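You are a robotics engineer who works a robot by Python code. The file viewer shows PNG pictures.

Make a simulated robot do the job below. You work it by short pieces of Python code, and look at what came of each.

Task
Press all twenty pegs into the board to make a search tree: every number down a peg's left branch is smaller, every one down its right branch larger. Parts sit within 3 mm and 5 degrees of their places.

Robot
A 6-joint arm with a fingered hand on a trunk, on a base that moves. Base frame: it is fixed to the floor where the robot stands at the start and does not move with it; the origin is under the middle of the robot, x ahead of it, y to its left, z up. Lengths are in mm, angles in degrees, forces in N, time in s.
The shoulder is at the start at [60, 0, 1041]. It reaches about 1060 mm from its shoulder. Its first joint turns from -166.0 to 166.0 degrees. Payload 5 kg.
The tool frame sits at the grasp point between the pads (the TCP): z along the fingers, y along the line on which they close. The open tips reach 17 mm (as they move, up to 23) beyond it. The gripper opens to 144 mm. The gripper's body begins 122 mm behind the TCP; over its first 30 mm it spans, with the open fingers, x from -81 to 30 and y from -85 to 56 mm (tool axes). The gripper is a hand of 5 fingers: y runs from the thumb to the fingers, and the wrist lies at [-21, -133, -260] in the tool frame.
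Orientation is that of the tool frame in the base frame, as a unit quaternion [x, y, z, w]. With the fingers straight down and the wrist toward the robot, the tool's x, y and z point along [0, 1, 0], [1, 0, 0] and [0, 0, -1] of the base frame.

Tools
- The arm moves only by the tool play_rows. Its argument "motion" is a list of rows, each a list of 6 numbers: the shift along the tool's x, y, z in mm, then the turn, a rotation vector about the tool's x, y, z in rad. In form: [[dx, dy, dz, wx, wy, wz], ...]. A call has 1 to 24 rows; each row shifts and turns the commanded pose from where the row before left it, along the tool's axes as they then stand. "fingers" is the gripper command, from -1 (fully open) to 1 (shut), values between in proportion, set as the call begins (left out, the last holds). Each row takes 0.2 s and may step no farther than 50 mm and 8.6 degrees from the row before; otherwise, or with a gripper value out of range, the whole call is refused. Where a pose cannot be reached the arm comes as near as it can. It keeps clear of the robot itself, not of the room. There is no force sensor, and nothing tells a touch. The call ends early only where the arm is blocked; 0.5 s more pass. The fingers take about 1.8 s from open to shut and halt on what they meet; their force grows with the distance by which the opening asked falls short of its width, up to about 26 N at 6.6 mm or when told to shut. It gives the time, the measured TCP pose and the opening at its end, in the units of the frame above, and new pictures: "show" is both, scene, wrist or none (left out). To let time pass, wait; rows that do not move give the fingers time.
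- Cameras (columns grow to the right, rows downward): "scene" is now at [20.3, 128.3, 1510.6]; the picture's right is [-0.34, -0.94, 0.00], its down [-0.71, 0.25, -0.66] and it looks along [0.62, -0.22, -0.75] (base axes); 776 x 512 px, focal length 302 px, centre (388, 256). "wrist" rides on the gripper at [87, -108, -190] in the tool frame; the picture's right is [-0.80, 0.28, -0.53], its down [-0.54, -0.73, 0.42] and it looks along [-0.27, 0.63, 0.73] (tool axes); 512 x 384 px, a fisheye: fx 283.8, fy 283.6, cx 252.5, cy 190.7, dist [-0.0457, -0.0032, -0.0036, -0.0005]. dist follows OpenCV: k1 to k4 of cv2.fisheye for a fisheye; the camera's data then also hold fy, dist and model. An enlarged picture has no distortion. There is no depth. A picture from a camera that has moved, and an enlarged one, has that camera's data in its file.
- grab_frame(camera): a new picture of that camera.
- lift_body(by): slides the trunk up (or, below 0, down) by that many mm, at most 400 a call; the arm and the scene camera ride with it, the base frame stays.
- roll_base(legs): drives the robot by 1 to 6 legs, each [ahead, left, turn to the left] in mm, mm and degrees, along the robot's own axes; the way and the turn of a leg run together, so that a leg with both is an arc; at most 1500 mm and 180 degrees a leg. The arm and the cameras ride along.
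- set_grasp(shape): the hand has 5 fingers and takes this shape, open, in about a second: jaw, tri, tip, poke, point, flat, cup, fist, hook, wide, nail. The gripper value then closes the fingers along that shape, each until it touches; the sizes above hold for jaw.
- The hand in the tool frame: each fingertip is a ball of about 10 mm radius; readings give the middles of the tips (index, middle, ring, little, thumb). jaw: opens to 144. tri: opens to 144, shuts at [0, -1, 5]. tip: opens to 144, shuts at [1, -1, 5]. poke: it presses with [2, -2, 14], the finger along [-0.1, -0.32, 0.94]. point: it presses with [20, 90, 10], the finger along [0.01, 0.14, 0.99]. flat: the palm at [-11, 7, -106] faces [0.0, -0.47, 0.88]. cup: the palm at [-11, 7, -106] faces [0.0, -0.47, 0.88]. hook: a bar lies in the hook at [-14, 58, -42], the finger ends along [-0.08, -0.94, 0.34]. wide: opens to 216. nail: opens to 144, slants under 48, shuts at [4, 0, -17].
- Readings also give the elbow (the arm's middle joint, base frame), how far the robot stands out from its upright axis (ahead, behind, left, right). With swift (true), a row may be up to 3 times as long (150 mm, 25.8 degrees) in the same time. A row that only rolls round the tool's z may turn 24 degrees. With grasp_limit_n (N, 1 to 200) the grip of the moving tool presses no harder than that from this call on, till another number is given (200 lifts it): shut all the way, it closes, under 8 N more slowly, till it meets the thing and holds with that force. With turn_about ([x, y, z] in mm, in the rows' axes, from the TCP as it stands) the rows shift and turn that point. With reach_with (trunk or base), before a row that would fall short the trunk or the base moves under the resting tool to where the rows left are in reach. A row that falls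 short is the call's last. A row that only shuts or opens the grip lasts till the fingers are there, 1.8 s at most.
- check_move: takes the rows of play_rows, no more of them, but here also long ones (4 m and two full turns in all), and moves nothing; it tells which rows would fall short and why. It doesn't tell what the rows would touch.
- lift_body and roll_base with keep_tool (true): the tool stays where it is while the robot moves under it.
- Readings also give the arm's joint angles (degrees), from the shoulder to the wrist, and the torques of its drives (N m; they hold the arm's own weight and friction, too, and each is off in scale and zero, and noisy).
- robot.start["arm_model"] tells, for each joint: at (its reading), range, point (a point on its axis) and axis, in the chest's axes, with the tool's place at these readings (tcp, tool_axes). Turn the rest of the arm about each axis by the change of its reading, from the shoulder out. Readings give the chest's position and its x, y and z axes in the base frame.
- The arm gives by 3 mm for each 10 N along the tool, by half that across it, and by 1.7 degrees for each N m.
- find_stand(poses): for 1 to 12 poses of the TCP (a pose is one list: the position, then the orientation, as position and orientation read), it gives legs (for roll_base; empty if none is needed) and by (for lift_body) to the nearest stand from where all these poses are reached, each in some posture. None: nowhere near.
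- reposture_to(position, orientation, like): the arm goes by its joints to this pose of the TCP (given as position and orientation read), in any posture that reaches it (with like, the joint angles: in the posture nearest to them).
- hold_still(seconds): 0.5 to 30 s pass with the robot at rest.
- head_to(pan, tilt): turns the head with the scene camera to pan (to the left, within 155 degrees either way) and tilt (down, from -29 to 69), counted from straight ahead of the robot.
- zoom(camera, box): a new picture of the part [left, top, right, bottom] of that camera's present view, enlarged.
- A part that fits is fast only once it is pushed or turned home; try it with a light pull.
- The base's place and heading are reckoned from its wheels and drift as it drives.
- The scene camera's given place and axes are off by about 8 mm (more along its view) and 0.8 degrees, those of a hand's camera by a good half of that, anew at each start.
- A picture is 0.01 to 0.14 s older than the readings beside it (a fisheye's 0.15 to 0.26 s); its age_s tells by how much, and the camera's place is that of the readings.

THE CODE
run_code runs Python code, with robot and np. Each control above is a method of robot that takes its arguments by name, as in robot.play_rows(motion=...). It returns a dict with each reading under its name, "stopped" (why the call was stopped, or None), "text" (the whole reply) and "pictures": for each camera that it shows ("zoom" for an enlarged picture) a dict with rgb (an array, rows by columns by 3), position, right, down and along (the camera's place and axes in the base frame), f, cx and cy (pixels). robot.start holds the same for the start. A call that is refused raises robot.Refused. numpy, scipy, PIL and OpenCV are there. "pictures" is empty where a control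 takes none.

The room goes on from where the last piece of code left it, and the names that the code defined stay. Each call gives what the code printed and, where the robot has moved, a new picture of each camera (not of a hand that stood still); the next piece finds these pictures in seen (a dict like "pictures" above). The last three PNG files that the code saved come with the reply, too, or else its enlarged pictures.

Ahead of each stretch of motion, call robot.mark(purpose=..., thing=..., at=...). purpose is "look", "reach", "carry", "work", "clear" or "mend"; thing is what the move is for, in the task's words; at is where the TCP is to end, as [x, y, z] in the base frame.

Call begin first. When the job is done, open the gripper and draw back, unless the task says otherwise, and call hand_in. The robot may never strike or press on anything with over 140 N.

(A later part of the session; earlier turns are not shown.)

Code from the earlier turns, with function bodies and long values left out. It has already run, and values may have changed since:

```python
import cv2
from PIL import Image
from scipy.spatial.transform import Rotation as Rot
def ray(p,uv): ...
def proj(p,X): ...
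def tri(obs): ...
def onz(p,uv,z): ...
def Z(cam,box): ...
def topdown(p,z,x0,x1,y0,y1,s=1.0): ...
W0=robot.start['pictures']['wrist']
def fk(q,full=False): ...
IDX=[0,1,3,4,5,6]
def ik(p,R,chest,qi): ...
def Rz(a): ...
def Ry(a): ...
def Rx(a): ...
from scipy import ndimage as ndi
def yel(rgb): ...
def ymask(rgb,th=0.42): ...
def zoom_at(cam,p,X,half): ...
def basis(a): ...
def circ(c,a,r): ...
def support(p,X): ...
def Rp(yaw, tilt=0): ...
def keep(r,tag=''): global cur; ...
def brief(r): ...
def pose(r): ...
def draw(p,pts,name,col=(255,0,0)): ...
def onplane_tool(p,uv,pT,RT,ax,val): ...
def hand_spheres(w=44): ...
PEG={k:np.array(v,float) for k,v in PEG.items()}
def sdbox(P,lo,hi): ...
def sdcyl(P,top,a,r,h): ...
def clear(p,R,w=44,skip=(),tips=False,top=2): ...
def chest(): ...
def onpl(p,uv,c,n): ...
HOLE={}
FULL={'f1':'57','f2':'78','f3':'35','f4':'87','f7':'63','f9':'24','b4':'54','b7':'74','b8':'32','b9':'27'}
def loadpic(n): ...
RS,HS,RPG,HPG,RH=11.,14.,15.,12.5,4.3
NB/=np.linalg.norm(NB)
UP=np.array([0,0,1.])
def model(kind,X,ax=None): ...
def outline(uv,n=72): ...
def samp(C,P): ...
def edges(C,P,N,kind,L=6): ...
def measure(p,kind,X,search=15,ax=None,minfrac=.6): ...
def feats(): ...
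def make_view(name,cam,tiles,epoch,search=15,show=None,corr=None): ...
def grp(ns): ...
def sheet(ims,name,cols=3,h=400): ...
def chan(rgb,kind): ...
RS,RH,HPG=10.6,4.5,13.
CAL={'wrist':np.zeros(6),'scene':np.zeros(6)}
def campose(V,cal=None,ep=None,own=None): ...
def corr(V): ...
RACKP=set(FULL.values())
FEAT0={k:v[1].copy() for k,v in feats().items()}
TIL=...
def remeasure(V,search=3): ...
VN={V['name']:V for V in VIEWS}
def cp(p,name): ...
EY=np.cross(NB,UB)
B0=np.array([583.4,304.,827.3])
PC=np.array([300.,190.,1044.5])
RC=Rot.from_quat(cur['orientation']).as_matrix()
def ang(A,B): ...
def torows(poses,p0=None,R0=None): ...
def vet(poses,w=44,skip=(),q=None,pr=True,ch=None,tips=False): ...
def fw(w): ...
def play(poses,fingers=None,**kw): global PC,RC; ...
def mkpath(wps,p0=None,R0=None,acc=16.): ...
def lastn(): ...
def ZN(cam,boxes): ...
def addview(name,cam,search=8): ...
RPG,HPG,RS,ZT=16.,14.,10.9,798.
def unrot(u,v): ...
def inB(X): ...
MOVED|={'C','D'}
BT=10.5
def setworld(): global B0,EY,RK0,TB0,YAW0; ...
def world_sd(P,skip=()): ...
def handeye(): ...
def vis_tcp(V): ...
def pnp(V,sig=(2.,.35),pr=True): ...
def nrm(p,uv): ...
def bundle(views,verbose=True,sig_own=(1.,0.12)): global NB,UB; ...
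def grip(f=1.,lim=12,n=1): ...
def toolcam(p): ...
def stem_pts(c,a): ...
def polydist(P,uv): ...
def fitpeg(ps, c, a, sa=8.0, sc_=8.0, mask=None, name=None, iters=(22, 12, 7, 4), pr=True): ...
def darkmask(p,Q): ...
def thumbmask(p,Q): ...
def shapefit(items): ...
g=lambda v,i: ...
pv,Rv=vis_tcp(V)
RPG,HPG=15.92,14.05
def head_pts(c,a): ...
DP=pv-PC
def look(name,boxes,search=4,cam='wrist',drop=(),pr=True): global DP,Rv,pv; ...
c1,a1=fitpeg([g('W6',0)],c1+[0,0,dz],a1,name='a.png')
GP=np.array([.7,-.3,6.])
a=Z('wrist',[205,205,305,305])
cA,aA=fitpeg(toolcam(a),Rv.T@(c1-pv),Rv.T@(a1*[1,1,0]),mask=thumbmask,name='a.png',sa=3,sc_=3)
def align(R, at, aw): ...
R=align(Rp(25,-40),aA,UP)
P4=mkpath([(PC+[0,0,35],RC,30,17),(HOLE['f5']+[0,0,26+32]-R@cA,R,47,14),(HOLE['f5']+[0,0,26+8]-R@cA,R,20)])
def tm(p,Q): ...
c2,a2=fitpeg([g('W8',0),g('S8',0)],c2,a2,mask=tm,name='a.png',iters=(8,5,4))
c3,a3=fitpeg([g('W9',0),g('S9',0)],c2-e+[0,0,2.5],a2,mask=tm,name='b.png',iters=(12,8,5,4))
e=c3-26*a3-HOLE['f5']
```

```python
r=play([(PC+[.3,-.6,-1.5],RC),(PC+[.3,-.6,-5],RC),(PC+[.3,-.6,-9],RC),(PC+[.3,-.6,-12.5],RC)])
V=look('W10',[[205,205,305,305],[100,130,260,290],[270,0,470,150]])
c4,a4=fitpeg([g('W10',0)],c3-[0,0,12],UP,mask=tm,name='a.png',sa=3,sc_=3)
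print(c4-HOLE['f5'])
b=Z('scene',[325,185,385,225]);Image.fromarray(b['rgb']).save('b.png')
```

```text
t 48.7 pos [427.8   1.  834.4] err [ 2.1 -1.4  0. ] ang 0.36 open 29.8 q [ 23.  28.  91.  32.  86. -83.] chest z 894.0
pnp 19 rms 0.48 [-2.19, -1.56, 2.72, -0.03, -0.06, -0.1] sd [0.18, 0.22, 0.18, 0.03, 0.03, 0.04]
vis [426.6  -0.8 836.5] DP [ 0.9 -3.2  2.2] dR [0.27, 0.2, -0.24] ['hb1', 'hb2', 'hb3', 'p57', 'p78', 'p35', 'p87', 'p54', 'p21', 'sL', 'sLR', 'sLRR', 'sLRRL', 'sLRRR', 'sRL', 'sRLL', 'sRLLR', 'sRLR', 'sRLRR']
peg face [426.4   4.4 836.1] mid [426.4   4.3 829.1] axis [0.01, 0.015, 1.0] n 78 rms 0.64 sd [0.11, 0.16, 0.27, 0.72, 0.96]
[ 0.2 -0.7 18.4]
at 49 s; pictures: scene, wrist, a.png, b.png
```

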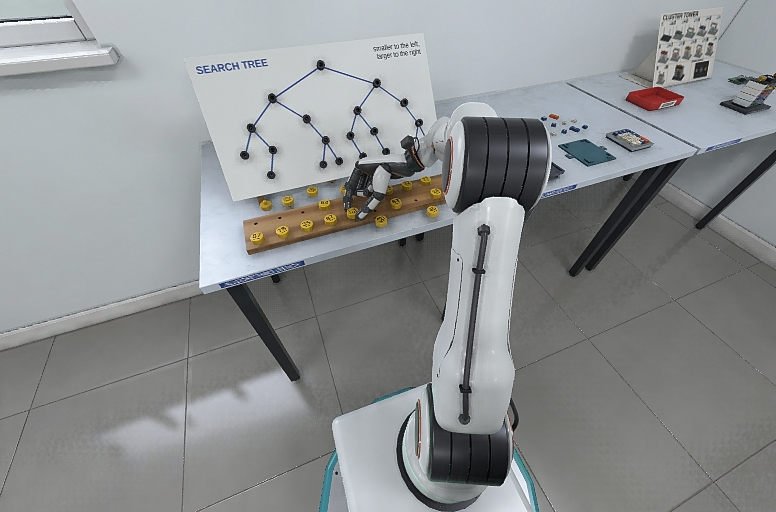

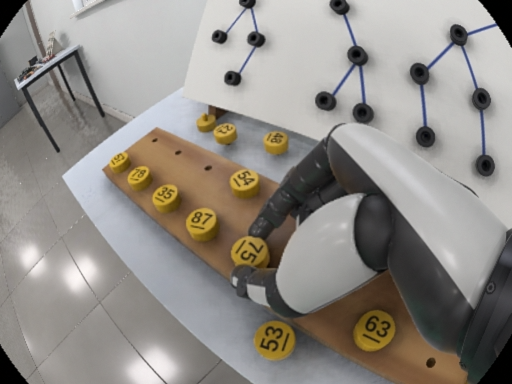

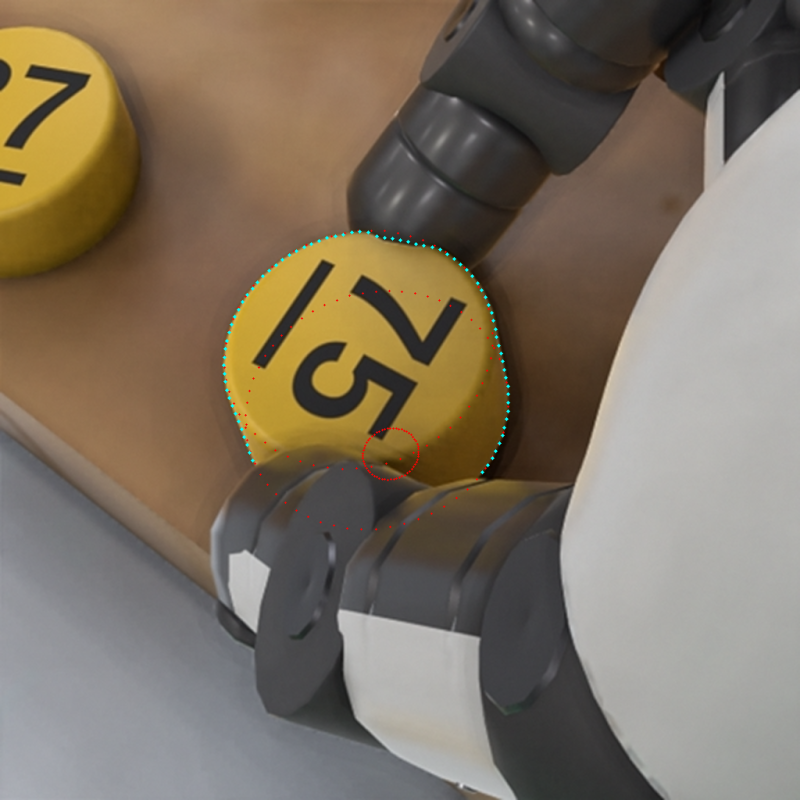

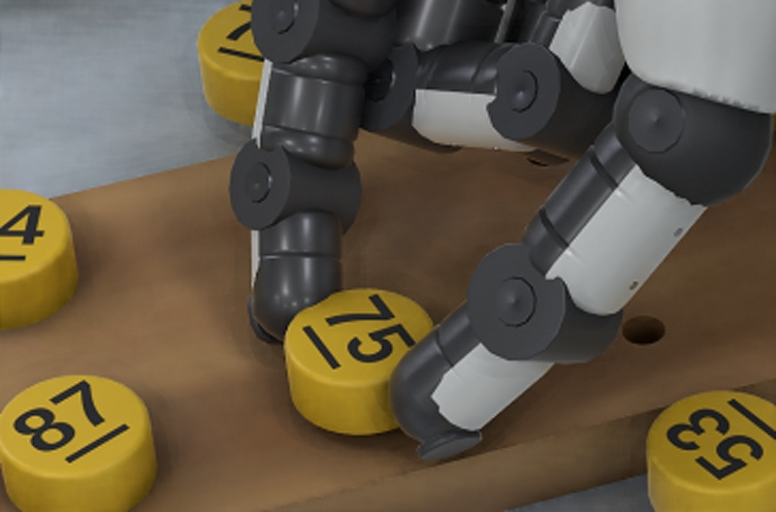

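```python
fz=Z('scene',[335,140,425,220]);Image.fromarray(fz['rgb']).save('a.png');FZ=(cp(fz,'S9'),pv.copy(),Rv.copy(),cur['fingertips'])
robot.mark(purpose='clear',thing='peg 75',at=(PC+[0,0,40]).round().tolist())
r=grip(fw(46))
PEG['75']=HOLE['f5']+[0,0,14];FULL['f5']='75';FEAT0['p75']=PEG['75'].copy();RACKP.add('75')
pB=np.r_[PEG['B'][:2],ZT+11];print(pB)
for yaw in(-60,-70,-80,-90):
    for t_ in(-25,-30,-35):
        R=Rp(yaw,t_);q,e=ik(pB-R@GP,R,chest(),[-25,20,0,100,-70,70,110]);print(yaw,t_,q[IDX].round(),round(e),clear(pB-R@GP,R,48,['B'],top=3))
```

```text
t 50.2 open 50.6 tips [-0.5, 37.0, 6.4] [-0.5, -33.4, 3.7] err [ 1.  -1.6  0.6] None
[564.2 228.4 810.8]
-60 -25 [-28.  30.  86. -65.  59. 108.] 0 [(-6.8, 'board', 'idx'), (8.6, '21', 'ring'), (13.0, 'sLLRL', 'idx')]
-60 -30 [-28.  27.  91. -69.  53. 119.] 0 [(-5.2, 'board', 'idx'), (3.7, '21', 'ring'), (5.5, 'rack', 'little')]
-60 -35 [-28.  26.  96. -75.  48. 130.] 0 [(-3.6, 'board', 'idx'), (-2.6, 'rack', 'little'), (-0.5, '21', 'ring')]
-70 -25 [-30.  34.  79. -68.  71. 111.] 0 [(0.3, 'board', 'idx'), (5.9, '21', 'idx'), (13.4, 'rack', 'little')]
-70 -30 [-30.  31.  85. -71.  65. 121.] 0 [(2.1, 'board', 'idx'), (4.0, '21', 'idx'), (5.5, 'rack', 'little')]
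-70 -35 [-30.  29.  90. -76.  61. 131.] 0 [(-2.6, 'rack', 'little'), (2.2, '21', 'idx'), (3.8, 'board', 'idx')]
-80 -25 [-31.  39.  71. -71.  83. 112.] 0 [(1.3, '21', 'idx'), (7.6, 'board', 'idx'), (13.4, 'rack', 'little')]
-80 -30 [-32.  36.  77. -73.  78. 122.] 0 [(-0.2, '21', 'idx'), (5.5, 'rack', 'little'), (9.5, 'board', 'idx')]
-80 -35 [-33.  34.  83. -76.  73. 131.] 0 [(-2.6, 'rack', 'little'), (-1.6, '21', 'idx'), (11.3, 'board', 'idx')]
-90 -25 [-32.  45.  62. -74.  96. 112.] 0 [(-0.9, '21', 'idx'), (13.4, 'rack', 'little'), (13.7, 'foot', 'tip')]
-90 -30 [-33.  42.  68. -75.  91. 121.] 0 [(-1.8, '21', 'idx'), (5.5, 'rack', 'little'), (13.8, 'foot', 'tip')]
-90 -35 [-34.  40.  73. -77.  86. 130.] 0 [(-2.7, '21', 'idx'), (-2.6, 'rack', 'little'), (13.4, '78', 'little')]
at 50 s; pictures: scene, wrist, a.png
```

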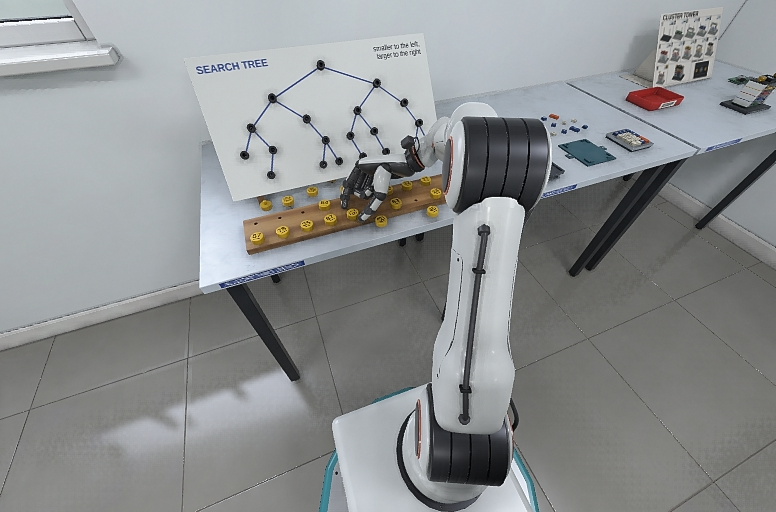

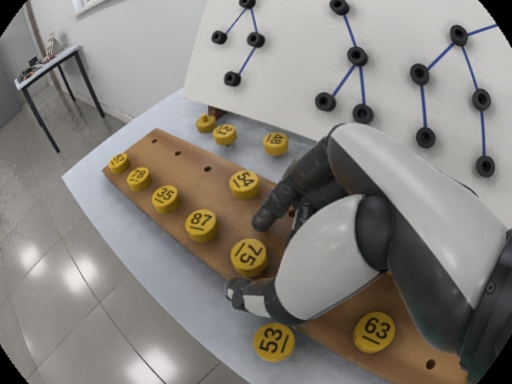

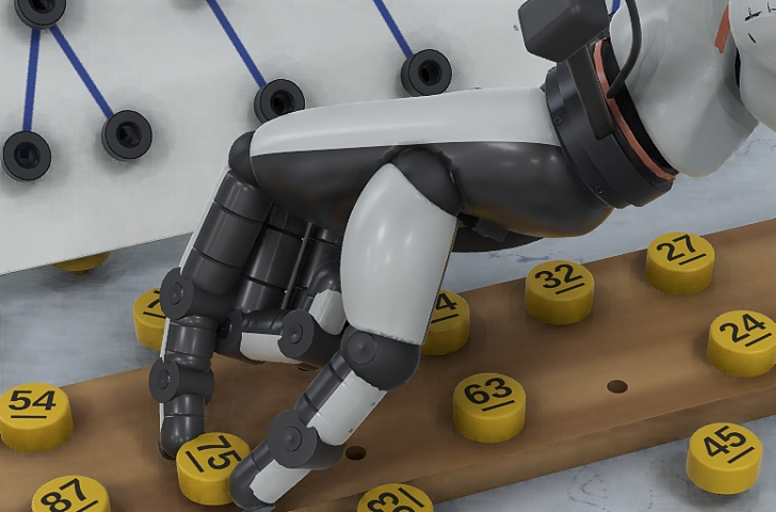

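```python
p,pv_,Rv_,ft=FZ
for n,uv,x in [('idx tip',(180,440),.5),('idx DIP',(163,382),12),('idx PIP',(175,293),14),('idx MCP',(243,152),16),('mid PIP',(228,332),-3),('mid DIP',(296,332),-3),('th tip',(252,487),0),('th IP',(291,440),12),('th MP',(362,349),14),('th CMC',(425,175),15),('back1',(262,128),10),('back2',(420,90),0),('back3',(545,88),-10),('heel',(605,232),-10),('th belly',(343,270),5)]:
    print(n,onplane_tool(p,uv,pv_,Rv_,0,x))
print(ft)
o,d=ray(p,(200,380));print('view dir in tool',Rv_.T@d)
# two-view check with the wrist picture of the same instant
w=g('W10',0);k=512/800
print('idx DIP',Rv_.T@(tri([(p,(163,382)),(w,(463*k,22*k))])[0]-pv_),'th IP',Rv_.T@(tri([(p,(291,440)),(w,(312*k,588*k))])[0]-pv_),'th MP',Rv_.T@(tri([(p,(362,349)),(w,(522*k,620*k))])[0]-pv_),'mid DIP',Rv_.T@(tri([(p,(296,332)),(w,(675*k,225*k))])[0]-pv_))
```

```text
idx tip [ 0.5 25.5  8.1]
idx DIP [ 12.   38.3 -10.8]
idx PIP [ 14.   52.3 -45.6]
idx MCP [  16.    50.8 -110.4]
mid PIP [ -3.   31.4 -41.6]
mid DIP [ -3.   -1.4 -57.5]
th tip [  0.  -20.3   6.5]
th IP [ 12.  -36.4 -21.7]
th MP [ 14.  -48.6 -68.4]
th CMC [  15.   -37.7 -138.4]
back1 [  10.    52.7 -122.4]
back2 [   0.    -4.4 -166. ]
back3 [ -10.   -51.  -189.1]
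heel [ -10.  -107.1 -152.6]
th belly [  5.  -15.  -89.9]
[[0.9, 24.1, 4.8], [-11.7, -3.4, -83.5], [-36.6, -5.9, -93.7], [-51.2, -7.8, -100.0], [0.0, -23.1, 3.2]]
view dir in tool [-0.7  0.6  0.1]
idx DIP [ 10.2  39.4 -10.3] th IP [ 10.7 -36.1 -21.5] th MP [ 15.8 -50.5 -68.6] mid DIP [  4.4  -6.4 -58.5]
at 50 s; pictures: none, as the robot has not moved
```

```python
def hand_spheres(w=44):
    h=w/2+9.6;S=[];nm=[]
    def seg(n,a,b,ra,rb,m=3):
        for t in np.linspace(0,1,m): S.append([*(np.array(a)*(1-t)+np.array(b)*t),ra*(1-t)+rb*t]);nm.append(n)
    def disc(n,c,r,hw):   # joint drum, axis along x
        for sx in(-1,1):
            for a in np.arange(10)*np.pi/5:S.append([c[0]+sx*(hw-2.5),c[1]+(r-2.5)*np.cos(a),c[2]+(r-2.5)*np.sin(a),3.2]);nm.append(n)
    I=lambda a,b:np.interp(h,[25,82],[a,b],left=None) if h>=25 else a+(b-a)*(h-25)/57
    tip=[.7,h,I(6,3.6)];dip=[1.5,I(39,78),I(-10.5,-16)];pip=[3.5,I(52,71),I(-46,-48)];mcp=[6,51,-110]
    tt=[0,-h,I(5,3)];ip=[1,I(-37.5,-82),I(-21.5,-25)];mp=[3,I(-51,-72),I(-68.5,-72)]
    seg('tip',tip,tt,9.6,11,2)
    seg('nail',[.7,h+I(5,9),I(6,3.6)+I(6,2)],[0,-h-I(5,9),I(12,8)],4,5,2)
    seg('idx',tip,dip,9.4,9.4,4);S.pop(4);nm.pop(4);seg('idx',dip,pip,9.5,10,5);seg('idx',pip,mcp,10.5,13,6);disc('iDIP',dip,9.6,9.5);disc('iPIP',pip,10.3,10)
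    seg('thumb',(np.array(tt)+ip)/2,ip,11,11.5,2);seg('thumb',ip,mp,11.5,14,4);seg('thumb',mp,[3,I(-38,-60),-105],14,23);seg('thumb',[3,I(-38,-60),-105],[3,-42,-138],23,22,2);disc('tIP',ip,12,11)
    seg('mid',[-13,I(31,44),-41.5],[-12,I(-1,7),I(-57,-46)],12.5,12,4);seg('mid',[-13,I(31,44),-41.5],[-15,52,-105],12.5,13,4)
    seg('ring',[-38,I(28,40),-49],[-36,I(-3,2),I(-64,-54)],12.5,12,4);seg('ring',[-38,I(28,40),-49],[-39,46,-110],12.5,13,4)
    seg('little',[-64,I(20,28),-62],[-56,I(-5,0),I(-74,-64)],12.5,12);seg('little',[-64,I(20,28),-62],[-65,32,-118],12.5,15,4)
    seg('back',[5,42,-116],[-62,28,-122],15,17,4);seg('back',[0,-14,-150],[-55,-20,-150],21,24);seg('heel',[0,-80,-150],[-45,-75,-150],28,30,2)
    seg('wrist',[-21,-72,-178],[-21,-100,-215],38,48);seg('wrist',[-21,-100,-215],[-21,-133,-260],48,62)
    seg('cam',[88,-113,-198],[88,-113,-198],25,25,1);seg('cam',[20,-95,-205],[75,-110,-200],12,12)
    return np.array(S),nm
_hs=hand_spheres;_HC={}
def hand_spheres(w=44):
    k=round(w)
    if k not in _HC:_HC[k]=_hs(k)
    return _HC[k]
def clear(p,R,w=44,skip=(),tips=False,top=2):
    S,nm=hand_spheres(w);P=S[:,:3]@R.T+p;out=[]
    for k,d in world_sd(P,skip).items():
        d=d-S[:,3]
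        if not tips and k in('table','rack'): d[:4]=99
        i=np.argmin(d);out.append((round(float(d[i]),1),k,nm[i]))
    return sorted(out)[:top]
res=[]
for yaw in range(-110,-55,4):
    for t_ in(-28,-32):
        R=Rp(yaw,t_);res.append((clear(pB-R@(GP+[0,2,0]),R,41,['B'],top=3),yaw,t_))
for x in sorted(res,reverse=True)[:6]:print(x)
```

```text
([(1.6, 'board', 'iDIP'), (2.1, '21', 'iDIP'), (6.9, 'table', 'idx')], -70, -28)
([(1.1, '21', 'iDIP'), (2.7, 'board', 'iDIP'), (3.9, 'rack', 'little')], -70, -32)
([(0.2, 'board', 'iDIP'), (3.8, '21', 'iDIP'), (3.9, 'rack', 'little')], -66, -32)
([(-0.2, '21', 'iDIP'), (4.5, 'board', 'iDIP'), (6.9, 'table', 'idx')], -74, -28)
([(-0.3, 'board', 'tIP'), (0.2, '21', 'iDIP'), (2.5, 'foot', 'tip')], -110, -32)
([(-0.6, 'board', 'iDIP'), (4.9, '21', 'iDIP'), (6.9, 'table', 'idx')], -66, -28)
at 50 s; pictures: none, as the robot has not moved
```

```python
bundle([VN[n] for n in('S0','W0','W1','S1','W2','W3','S3','W4','W5','W6','W7','W8','W10','S9')],sig_own=(1.,.12))
def textyaw(p,c,a,ref,name=None):
    # direction of the number's top, as an angle about a from ref
    ref=ref-(ref@a)*a;ref/=np.linalg.norm(ref);rt=np.cross(ref,a);g_=np.arange(-15,15.01,.125)
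    U,Vv=np.meshgrid(g_,-g_);P=c+U.reshape(-1,1)*rt+Vv.reshape(-1,1)*ref
    uv=(proj(p,P)-.5).reshape(*U.shape,2).astype(np.float32);im=cv2.remap(p['rgb'],uv[...,0],uv[...,1],cv2.INTER_LINEAR)
    R_=im[...,0].astype(float);ins=np.hypot(U,Vv)<14;m=(R_<.6*np.percentile(R_[ins],70))&ins
    lab,n=ndi.label(m);best=None
    for i in range(1,n+1):
        q=np.stack([U[lab==i],Vv[lab==i]],1)
        if len(q)<300:continue
        w,E=np.linalg.eigh(np.cov(q.T));el=np.sqrt(w[1]/w[0])
        if best is None or el>best[0]:
            d=E[:,0]*-np.sign(E[:,0]@q.mean(0));best=(el,np.degrees(np.arctan2(-d[0],d[1])),np.sqrt(12*w[1]))
    return best,im
TY={};ims=[]
for k,(v,i) in {'57':('W2',3),'78':('W2',4),'35':('W2',4),'87':('W5',1),'54':('W5',1),'63':('W5',4),'53':('W5',4),'24':('S0',1),'74':('S0',1),'32':('S0',1),'27':('S0',1),'45':('S0',1),'21':('S0',3),'48':('S0',3),'72':('S1',2),'83':('S3',3)}.items():
    b,im=textyaw(g(v,i),PEG[k],UP,np.array([1.,0,0]));TY[k]=b[1];ims.append(im);print(k,np.round(b,1),end='; ')
sheet(ims,'a.png',8,200)
# lower back corner of the board, as a line seen from three low views
def edge_rays(p,us,zoff):
    out=[]
    for y in us:
        X=B0-NB*BT+EY*y;c=proj(p,X)[0];n=proj(p,X-UP)[0]-c;s=np.linalg.norm(n);n/=s
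        tt=np.arange(-2,2.01,.05)*s;f=samp(cv2.GaussianBlur(p['rgb'][...,2].astype(np.float32),(0,0),.7),c+tt[:,None]*n)
        if np.isnan(f).any():continue
        gq=np.clip(np.gradient(f),0,None)**2;out.append(ray(p,c+n*(gq*tt).sum()/gq.sum()))
    return out
for nm,rs in [('W3',edge_rays(g('W3',1),[-170,-180,-190,-245,-255],0)),('W4',edge_rays(g('W4',1),[-120,-130,-170,-180,-190],0)),('W7',edge_rays(g('W7',1),[-180,-190,-245,-255],0))]:
    for o,d in rs:
        X=o+d*(((B0-NB*BT)-o)@np.cross(EY,UP))/(d@np.cross(EY,UP));print(nm,'%.2f(%.0f)'%(X[2]-PEG['21'][2],np.degrees(np.arcsin(d[2]))),end=' ')
    print()
print(B0,ZT,PEG['21'],PEG['C'],PEG['D'])
```

```text
shift [-0.3  0.7  0.3] ZT 799.9 wrist [-0.17, -3.07, -7.39, 0.39, -0.49, -0.09] +- [0.43, 0.52, 0.94, 0.05, 0.05, 0.05]
scene [4.08, -0.07, -17.82, -0.24, -0.14, -0.52] ep {0: [-0.4, -0.18, 0.02]} NB [-0.8186, -0.0285, 0.5737]
S0 41 rms 0.32 [-0.45, -0.01, 0.12, -0.0, -0.02, 0.01] []
W0 36 rms 0.32 [0.44, 0.0, -0.86, 0.02, 0.0, 0.01] []
W1 21 rms 0.22 [-0.35, 0.5, -0.46, -0.04, 0.03, 0.06] []
S1 35 rms 0.27 [0.04, 0.04, 0.2, 0.0, 0.0, -0.0] []
W2 23 rms 0.37 [0.27, -0.51, 0.32, 0.02, -0.01, -0.02] []
W3 26 rms 0.23 [0.63, 0.2, -0.02, 0.01, -0.08, 0.0] []
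S3 31 rms 0.35 [0.11, -0.22, 0.13, 0.0, 0.02, 0.01] []
W4 9 rms 0.15 [0.73, 0.41, 0.52, -0.03, -0.01, -0.01] []
W5 31 rms 0.34 [0.36, -0.54, -0.93, 0.05, 0.06, 0.1] []
W6 13 rms 0.18 [0.54, 0.42, 0.34, 0.04, -0.07, -0.04] []
W7 9 rms 0.21 [-0.1, 0.73, -0.58, 0.02, 0.08, 0.09] []
W8 19 rms 0.24 [-0.7, -0.63, -0.34, -0.0, 0.09, -0.04] []
W10 19 rms 0.32 [-1.57, -0.61, 1.71, -0.04, -0.03, -0.03] []
S9 30 rms 0.28 [0.04, 0.19, -0.18, -0.01, 0.01, -0.0] []
Traceback (most recent call last):
  File "code57", line 19, in <module>
    b,im=textyaw(g(v,i),PEG[k],UP,np.array([1.,0,0]));TY[k]=b[1];ims.append(im);print(k,np.round(b,1),end='; ')
                                                            ~^^^
TypeError: 'NoneType' object is not subscriptable
at 50 s; pictures: none, as the robot has not moved
```

```python
TY={};ims=[]
cand=[g(v,i) for v in('S0','W0','W1','S1','W2','S3','W5','W8') for i in range(len(TIL[v]))]
for k in PEG:
    if k in('B','C','D','75'):continue
    out=[]
    for p in cand:
        d=PEG[k]-p['position'];dep=d@p['along']
        if dep<50:continue
        u=proj(p,circ(PEG[k],UP,14));H,W=p['rgb'].shape[:2]
        if u.min()<0 or u[:,0].max()>W or u[:,1].max()>H:continue
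        b,im=textyaw(p,PEG[k],UP,np.array([1.,0,0]))
        if b and b[0]>5 and 11<b[2]<18:out.append((min(p['f'],1800)/dep*abs(d[2])/np.linalg.norm(d),b,im))
    out.sort(key=lambda x:-x[0]);TY[k]=float(np.median([o[1][1] for o in out[:3]]));ims.append(out[0][2]);print(k,[round(o[1][1],1) for o in out[:4]],end='; ')
sheet(ims,'a.png',8,200);print()
def edge_rays(p,us):
    out=[]
    for y in us:
        X=B0-NB*BT+EY*y;c=proj(p,X)[0];n=proj(p,X-UP)[0]-c;s=np.linalg.norm(n);n/=s
        tt=np.arange(-2,2.01,.05)*s;f=samp(cv2.GaussianBlur(p['rgb'][...,2].astype(np.float32),(0,0),.7),c+tt[:,None]*n)
        if np.isnan(f).any():continue
        gq=np.clip(np.gradient(f),0,None)**2;out.append(ray(p,c+n*(gq*tt).sum()/gq.sum()))
    return out
for nm,rs in [('W3',edge_rays(g('W3',1),[-170,-180,-190,-245,-255])),('W4',edge_rays(g('W4',1),[-120,-130,-170,-180,-190])),('W7',edge_rays(g('W7',1),[-180,-190,-245,-255]))]:
    for o,d in rs:
        X=o+d*(((B0-NB*BT)-o)@np.cross(EY,UP))/(d@np.cross(EY,UP));print(nm,'%.2f(%.0f)'%(X[2]-PEG['21'][2],np.degrees(np.arcsin(d[2]))),end=' ')
    print()
print(B0,ZT,PEG['21'],PEG['C'],PEG['D'])
```

```text
57 [np.float64(-5.5), np.float64(-5.4), np.float64(-5.5), np.float64(-5.5)]; 78 [np.float64(24.8), np.float64(24.8), np.float64(24.9), np.float64(24.8)]; 35 [np.float64(10.2), np.float64(10.2), np.float64(10.3), np.float64(10.3)]; 87 [np.float64(24.4), np.float64(24.4), np.float64(24.3), np.float64(24.5)]; 54 [np.float64(-20.2), np.float64(-20.2), np.float64(-20.2), np.float64(-20.4)]; 63 [np.float64(5.1), np.float64(4.9), np.float64(5.1), np.float64(5.1)]; 24 [np.float64(16.3), np.float64(16.3), np.float64(16.4), np.float64(16.3)]; 74 [np.float64(5.0), np.float64(5.0), np.float64(5.0), np.float64(5.0)]; 32 [np.float64(9.7), np.float64(9.8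), np.float64(9.4), np.float64(9.5)]; 27 [np.float64(12.4), np.float64(12.4), np.float64(12.4), np.float64(12.3)]; 21 [np.float64(-90.7), np.float64(-90.6), np.float64(-90.5), np.float64(-90.5)]; 48 [np.float64(-69.6), np.float64(-69.6), np.float64(-69.6), np.float64(-69.6)]; 72 [np.float64(-39.0), np.float64(-39.0), np.float64(-38.8), np.float64(-38.9)]; 53 [np.float64(112.0), np.float64(112.0), np.float64(112.0), np.float64(111.6)]; 45 [np.float64(20.9), np.float64(21.0), np.float64(20.9), np.float64(21.1)]; 83 [np.float64(81.0), np.float64(80.5), np.float64(81.1), np.float64(80.4)]; 
W3 0.07(-13) W3 0.08(-13) W3 0.08(-13) W3 0.10(-13) W3 0.10(-12) 
W4 -0.02(-6) W4 -0.04(-6) W4 -0.06(-6) W4 -0.04(-6) W4 -0.05(-6) 
W7 0.06(-14) W7 0.08(-14) W7 0.08(-13) W7 2.25(-12) 
[578.8 309.5 832.4] 799.8801842529838 [549.2 166.5 825.7] [625.3  23.2 825.8] [ 639.5 -254.1  825.8]
at 50 s; pictures: a.png
```

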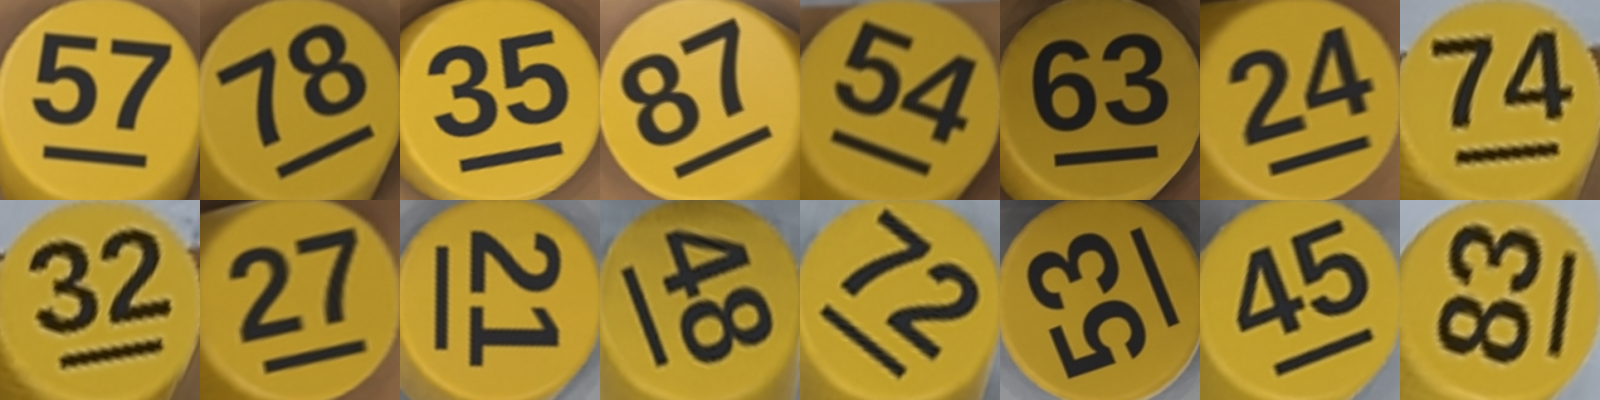

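```python
def model(kind,X,ax=None):
    if kind=='s': return np.vstack([circ(X,NB,RS),circ(X-NB*HS,NB,RS)])
    if kind=='h': return circ(X,UP,RH)
    if kind=='p': return head_pts(X,UP if ax is None else ax)
    return head_pts(X-UP*HPG,-UP)
RPG=15.88;RH=4.58;RS=10.87
nom=lambda m:np.zeros(0)
_f=feats
PEGsave=dict(PEG);PEG.pop('75')
for n in('S0','W0','W1','S1','W2','W3','S3','W4','W5','W6','W7','W8','S9'):
    V=VN[n];remeasure(V,2)
    for k in list(V['meas']):
        if k in('pC','pD') or abs(V['meas'][k]['dr'])>.45 or V['meas'][k]['good']<.72:del V['meas'][k]
PEG['75']=PEGsave['75']
for k in('p75',):pass
BV=[VN[n] for n in('S0','W0','W1','S1','W2','W3','S3','W4','W5','W6','W7','W8','S9')]
for V in BV:V['meas'].pop('pA',None)
bundle(BV)
print({k:round(v[2]-ZT,2) for k,v in PEG.items()})
for nm,i,us in [('W3',1,[-170,-180,-190,-245,-255]),('W3',0,[-110,-120,-130,-170]),('W4',1,[-120,-130,-170,-180,-190]),('W7',1,[-180,-190,-245])]:
    for o,d in edge_rays(g(nm,i),us):
        X=o+d*(((B0-NB*BT)-o)@np.cross(EY,UP))/(d@np.cross(EY,UP));print(nm,'%.2f(%.0f)'%(X[2]-ZT,np.degrees(np.arcsin(d[2]))),end=' ')
    print()
p=g('W4',1);im=cv2.resize(p['rgb'],None,fx=4,fy=4,interpolation=cv2.INTER_CUBIC)
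for q in np.vstack([proj(p,circ(PEG['48'],UP,14.5)),proj(p,[B0-NB*BT+EY*y for y in range(-300,-100,3)]),proj(p,[B0+EY*y for y in range(-300,-100,3)]),proj(p,circ(PEG['C'],UP,14.5))]):cv2.circle(im,(int(4*q[0]),int(4*q[1])),1,(255,0,0),-1)
Image.fromarray(np.rot90(im)[500:1100,1000:2048]).save('a.png');print((B0-NB*BT)[2]-ZT)
```

```text
shift [-0.1 -0.3  0.3] ZT 800.1 wrist [0.04, -2.99, -6.98, 0.39, -0.49, -0.07] +- [0.44, 0.54, 1.02, 0.06, 0.05, 0.06]
scene [4.02, -0.13, -17.33, -0.23, -0.13, -0.5] ep {0: [-0.71, -0.32, 0.01]} NB [-0.8186, -0.0282, 0.5736]
S0 38 rms 0.29 [-0.43, -0.05, 0.01, -0.0, -0.03, 0.02] []
W0 33 rms 0.33 [0.41, 0.04, -0.84, 0.01, -0.02, -0.0] []
W1 20 rms 0.20 [-0.44, 0.38, -0.37, -0.04, 0.03, 0.06] []
S1 33 rms 0.26 [-0.13, -0.04, 0.05, 0.01, -0.0, -0.0] []
W2 22 rms 0.31 [0.19, -0.58, 0.47, 0.01, -0.01, -0.02] []
W3 23 rms 0.18 [0.48, 0.2, -0.06, -0.01, -0.08, -0.01] []
S3 29 rms 0.22 [0.14, -0.06, 0.16, 0.0, 0.02, 0.0] []
W4 8 rms 0.15 [0.56, 0.29, 0.61, -0.03, 0.0, -0.01] []
W5 29 rms 0.34 [0.1, -0.65, -0.46, 0.04, 0.06, 0.09] []
W6 12 rms 0.17 [0.25, 0.35, 0.79, 0.03, -0.09, -0.06] []
W7 8 rms 0.15 [-0.3, 0.74, -0.52, 0.01, 0.09, 0.08] []
W8 18 rms 0.23 [-0.99, -0.77, 0.1, -0.01, 0.08, -0.06] []
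S9 30 rms 0.22 [0.18, 0.15, 0.04, -0.01, 0.02, -0.0] []
{'57': np.float64(32.12), '78': np.float64(32.18), '35': np.float64(32.13), '87': np.float64(32.12), '54': np.float64(32.14), '63': np.float64(32.19), '24': np.float64(32.14), '74': np.float64(32.21), '32': np.float64(32.27), '27': np.float64(32.18), '21': np.float64(26.05), '48': np.float64(26.07), '72': np.float64(26.08), '53': np.float64(25.99), '45': np.float64(26.05), '83': np.float64(26.04), 'B': np.float64(14.24), 'C': np.float64(26.02), 'D': np.float64(26.02), '75': np.float64(31.67)}
W3 25.92(-13) W3 25.93(-13) W3 25.94(-13) W3 25.95(-13) W3 25.95(-12) 
W3 25.97(-13) W3 25.95(-13) W3 25.96(-13) W3 25.95(-13) 
W4 25.84(-6) W4 25.82(-6) W4 25.80(-6) W4 25.82(-6) W4 25.81(-6) 
W7 25.92(-14) W7 25.94(-14) W7 25.94(-13) 
26.464933505166073
at 50 s; pictures: a.png
```

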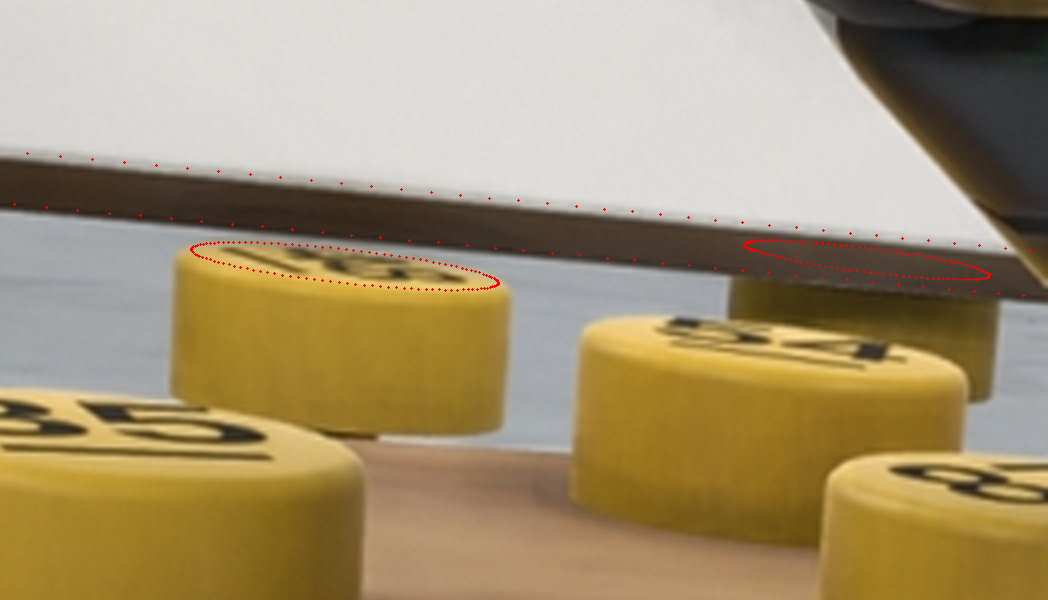

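```python
p=g('W4',2);im=np.rot90(p['rgb'])[400:512,0:400];Image.fromarray(im).resize((1600,448),Image.BICUBIC).save('a.png')
p2=g('W7',0);im=np.rot90(p2['rgb'])[60:260,100:400];Image.fromarray((255*(im/255.)**.7).astype(np.uint8)).resize((1200,800),Image.BICUBIC).save('b.png')
b=Z('scene',[0,0,300,260]);Image.fromarray(b['rgb']).save('c.png');SW=b
```

```text
at 50 s; pictures: a.png, b.png, c.png
```

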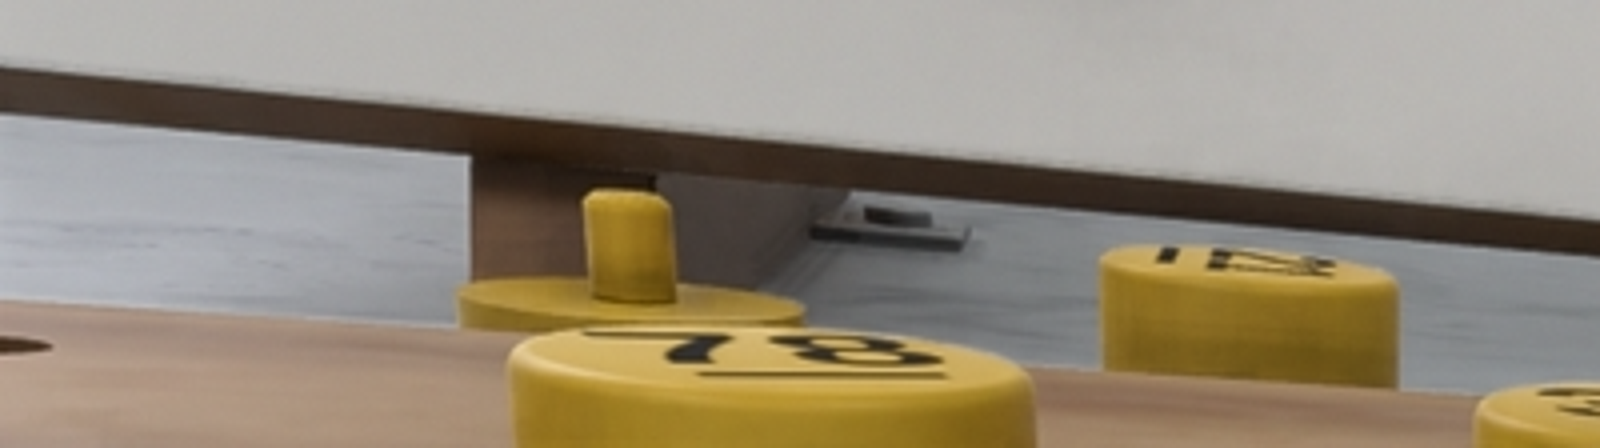

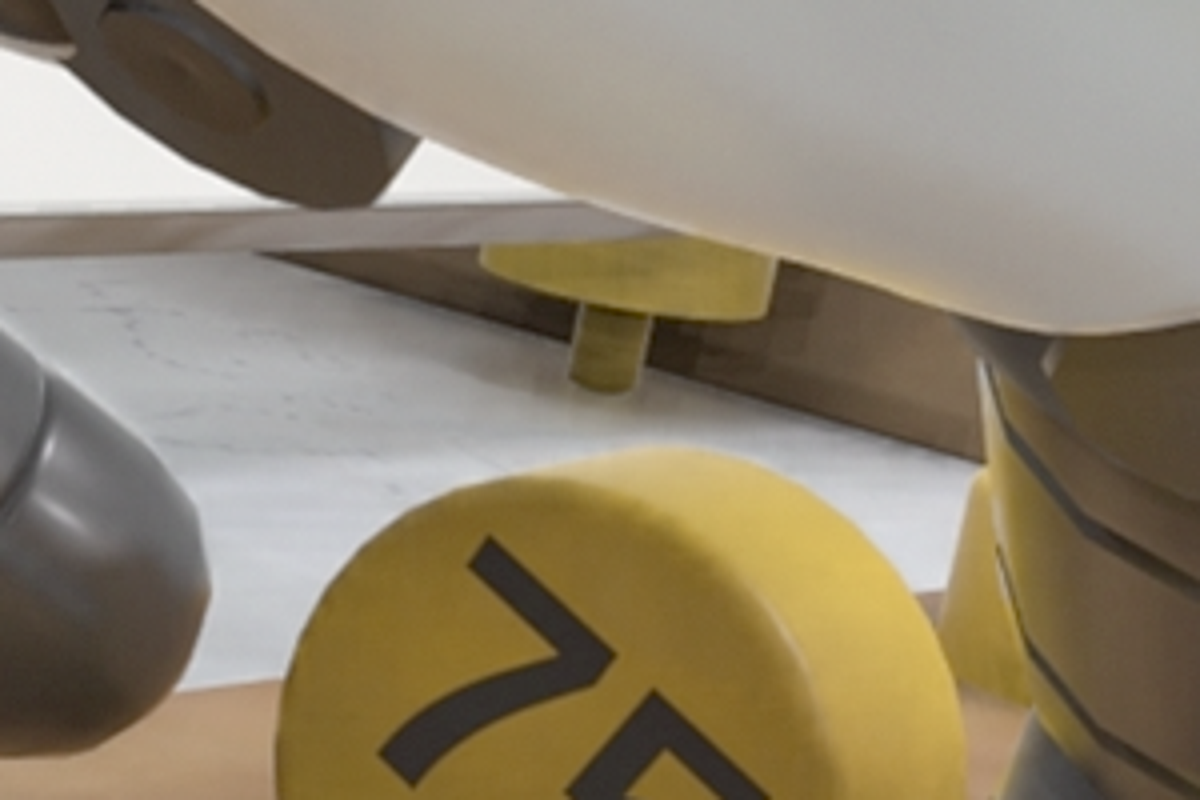

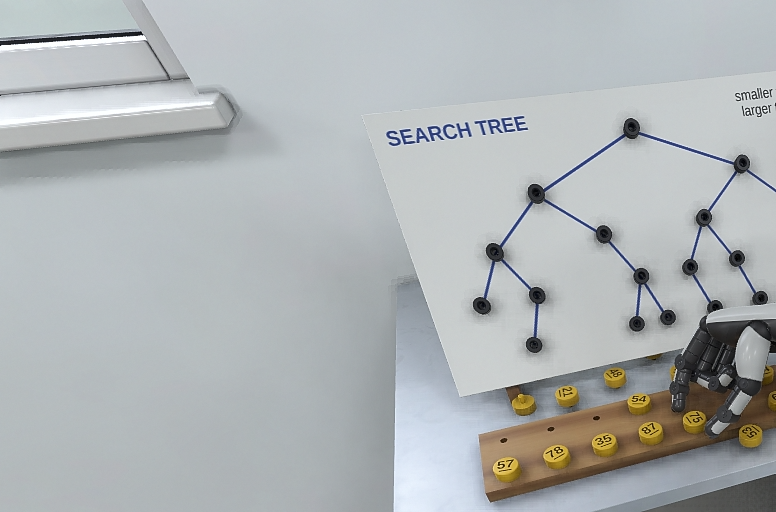

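```python
BT=12.;setworld()
CAL_HE=CAL['wrist'].copy()
HANDP=np.array([(250,232),(250,212),(285,165),(328,135),(335,120),(375,124),(440,165),(512,215),(512,384),(440,384),(385,280),(300,332),(262,322),(222,312),(220,275),(270,275),(280,240)],np.float32)
def rawcam():
    hp,hR=handeye();p,R=pose(cur);Rc=R@hR
    return dict(position=p+R@hp,right=Rc[:,0],down=Rc[:,1],along=Rc[:,2],f=283.8,fy=283.6,cx=252.5,cy=190.7,dist=W0['dist'],model='fisheye')
def autoboxes(n=2,size=150,first=((195,195,315,315),)):
    p=rawcam();F=[(k,X) for k,(kind,X) in feats().items() if k in FEAT0 and k[1:] not in MOVED]
    X=np.array([f[1] for f in F]);uv=proj(p,X);dep=np.linalg.norm(X-p['position'],axis=1)
    ok=((X-p['position'])@p['along']>30)&(uv[:,0]>20)&(uv[:,0]<492)&(uv[:,1]>14)&(uv[:,1]<370)&(np.hypot(uv[:,0]-252,uv[:,1]-190)<235)
    ok&=np.array([cv2.pointPolygonTest(HANDP,(float(u),float(v)),True)<-8 for u,v in uv])
    w=ok*(300/dep)**1.5;B=[list(b) for b in first]
    def ins(b,m=16):return (uv[:,0]>b[0]+m)&(uv[:,0]<b[2]-m)&(uv[:,1]>b[1]+m)&(uv[:,1]<b[3]-m)
    for b in B:w=w*~ins(b)
    for _ in range(n):
        C=[[x,y,x+size,y+size] for x in range(0,513-size,10) for y in range(0,385-size,10)]
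        b=max(C,key=lambda b:w[ins(b)].sum()-1e-4*np.hypot(b[0]+size/2-252,b[1]+size/2-190))
        if w[ins(b)].sum()<=0:break
        B.append(b);w=w*~ins(b)
    return B
NV=[11]
def lookw(n=2,drop=(),pr=True,**kw):
    NV[0]+=1;return look('W%d'%NV[0],autoboxes(n,**kw),drop=[*drop,*['p'+k for k in MOVED]],pr=pr)
def tile(V,i=0):return g(V['name'],i)
GP=np.array([.6,1.5,7.])    # where a pinched head's middle lies, in the calibrated tool frame
hov=lambda X,R,d=22:X+[0,0,d]-R@GP
for yaw in(-80,-90,-100):
    R=Rp(yaw,-18);X=PEG['21']-[0,0,5];print(yaw,clear(X-R@GP,R,44,['21'],top=3),ik(X-R@GP,R,chest(),[-25,20,0,100,-70,70,110]))
R21=Rp(-90,-18);X=PEG['21']-[0,0,5]
P=mkpath([(PC+[0,0,45],RC,35,22),(hov(X,R21,55)+[-25,0,0],R21,47,25),(hov(X,R21,24)+[-5,0,0],R21,25)]);vet(P,w=46,skip=['75']);
```

```text
-80 [(11.4, 'B', 'nail'), (13.8, '48', 'iDIP'), (18.3, 'table', 'idx')] (array([-26.3,  34.8,   0. ,  73.9, -67.7,  85.7, 101.5]), np.float64(3.6514138177692903e-13))
-90 [(7.3, 'B', 'nail'), (15.9, '48', 'iDIP'), (18.3, 'table', 'idx')] (array([-27.1,  40.1,   0. ,  65.4, -70.8,  97.7, 102.3]), np.float64(2.762968771349656e-13))
-100 [(5.4, 'B', 'nail'), (18.3, 'table', 'idx'), (19.3, 'board', 'tip')] (array([-27.3,  46.4,   0. ,  54.9, -74.9, 110.9, 101. ]), np.float64(1.2359766584104297e-11))
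18 rows; ik err 0.0 max dq [ 5.  6.  9. 23. 13. 30.] min|J6| 30 end [-27.  38.  65. -72. 100. 100.] 
   clear [(16.0, '21', 'tip', 17), (22.6, 'rack', 'idx', 0), (24.7, 'B', 'nail', 17), (28.2, '74', 'little', 0)]
at 50 s; pictures: none, as the robot has not moved
```

```python
R21=Rp(-80,-18)
P=mkpath([(PC+[0,0,45],RC,35,22),(hov(X,R21,55)+[-25,0,0],R21,47,25),(hov(X,R21,22)+[-4,0,0],R21,25)]);vet(P,w=46,skip=['75'])
robot.mark(purpose='reach',thing='peg 21',at=(X-R21@GP).round().tolist())
r=play(P)
V=lookw()
sheet(V['ims'],'a.png',3,512)
```

```text
17 rows; ik err 0.0 max dq [ 5.  6.  8. 23. 12. 30.] min|J6| 30 end [-27.  33.  73. -68.  88.  99.] 
   clear [(13.9, '21', 'tip', 16), (22.5, 'rack', 'idx', 0), (25.1, '48', 'nail', 16), (25.5, 'B', 'nail', 16)]
t 54.9 pos [545.6 167.  850.5] err [ 3.3 -0.1  0.9] ang 0.31 open 46.8 q [-26.  33.  73. -68.  88.  99.] chest z 893.3
pnp 21 rms 0.37 [1.15, 1.53, 1.09, -0.04, -0.01, -0.06] sd [0.13, 0.09, 0.19, 0.02, 0.03, 0.01]
vis [544.9 168.1 850.8] DP [2.6 1.  1.2] dR [0.04, 0.06, 0.12] ['p21', 'sLRR', 'sLRRL', 'sLRRR', 'sRL', 'sRLL', 'sRLLR', 'sRLR', 'sRLRR', 'sRR', 'sRRR', 'sRRRL', 'hb10', 'hf10', 'p24', 'p32', 'p27', 'p83', 'sLLL', 'sLLR', 'sLLRL']
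at 55 s; pictures: scene, wrist, a.png
```

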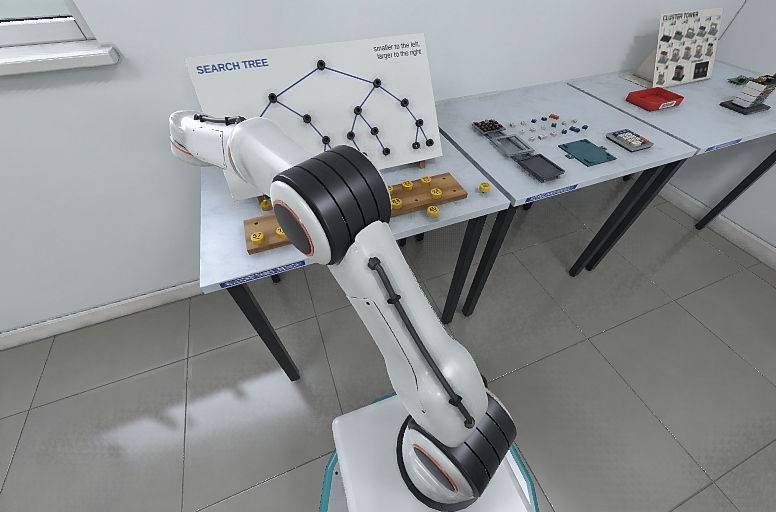

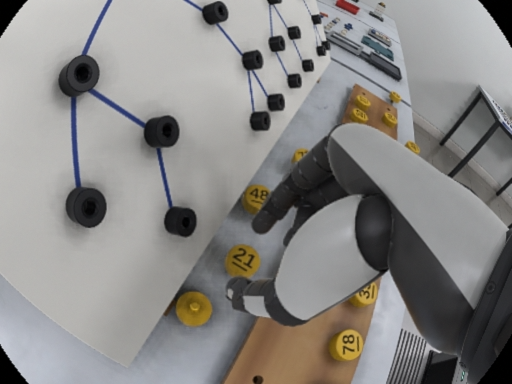

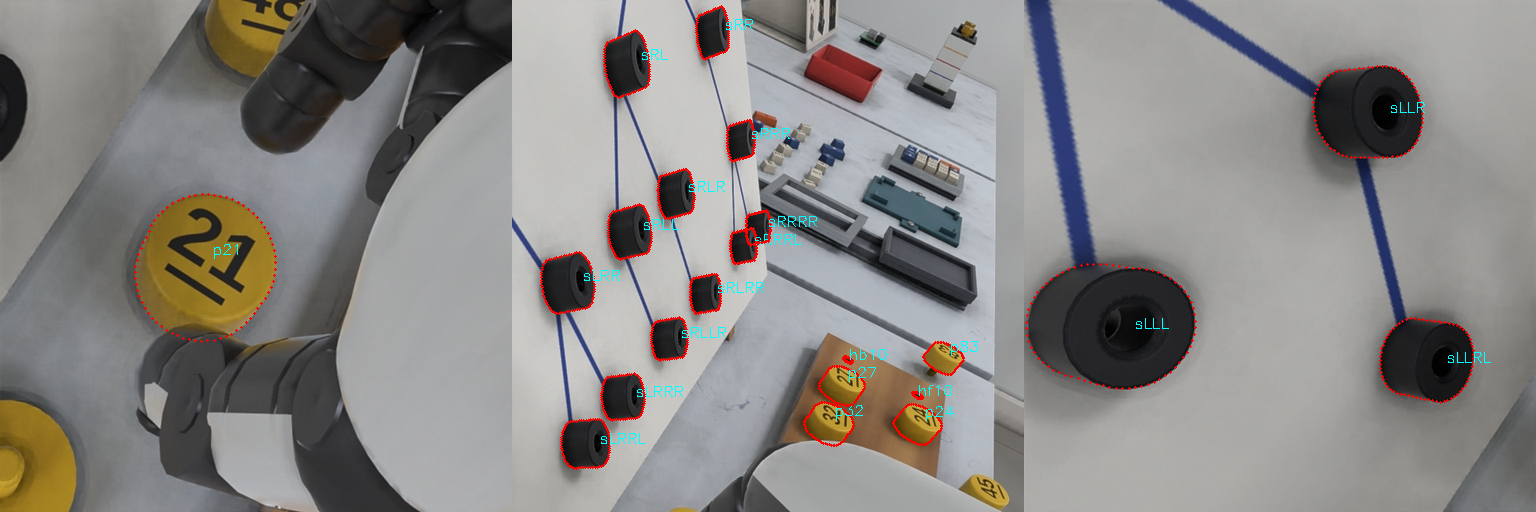

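```python
def goto_vis(pw,R=None,v=14.,acc=10.):
    R=RC if R is None else R
    return play(mkpath([(pw-DP,R,v)],acc=acc))
def heldfit(c,a,name='a.png',sa=6,sc_=3):
    z=Z('wrist',[200,200,305,305]);globals()['HZ']=z
    return fitpeg(toolcam(z),c,a,mask=thumbmask,name=name,sa=sa,sc_=sc_,iters=(16,10,6,4))
r=goto_vis(X-Rv@GP)
r=grip()
cH,aH=heldfit(GP+5*R21.T@UP,R21.T@UP);print('tilt',np.degrees(np.arccos(aH@R21.T@UP)))
```

```text
t 55.8 pos [545.4 166.2 826.2] err [ 1.8  0.1 -0.2] ang 0.25 open 46.8 q [-26.  34.  75. -68.  85. 102.] chest z 893.4
t 57.5 open 25.2 tips [1.1, 21.3, 5.9] [0.1, -25.9, 3.9] err [1.5 0.4 0.7] None
peg face [ 3.2 -1.6  1.3] mid [ 1.2 -1.7  8. ] axis [0.289, 0.012, -0.957] n 81 rms 0.48 sd [0.11, 0.17, 0.26, 0.48, 1.5]
tilt 1.392270987968748
at 58 s; pictures: scene, wrist, a.png
```

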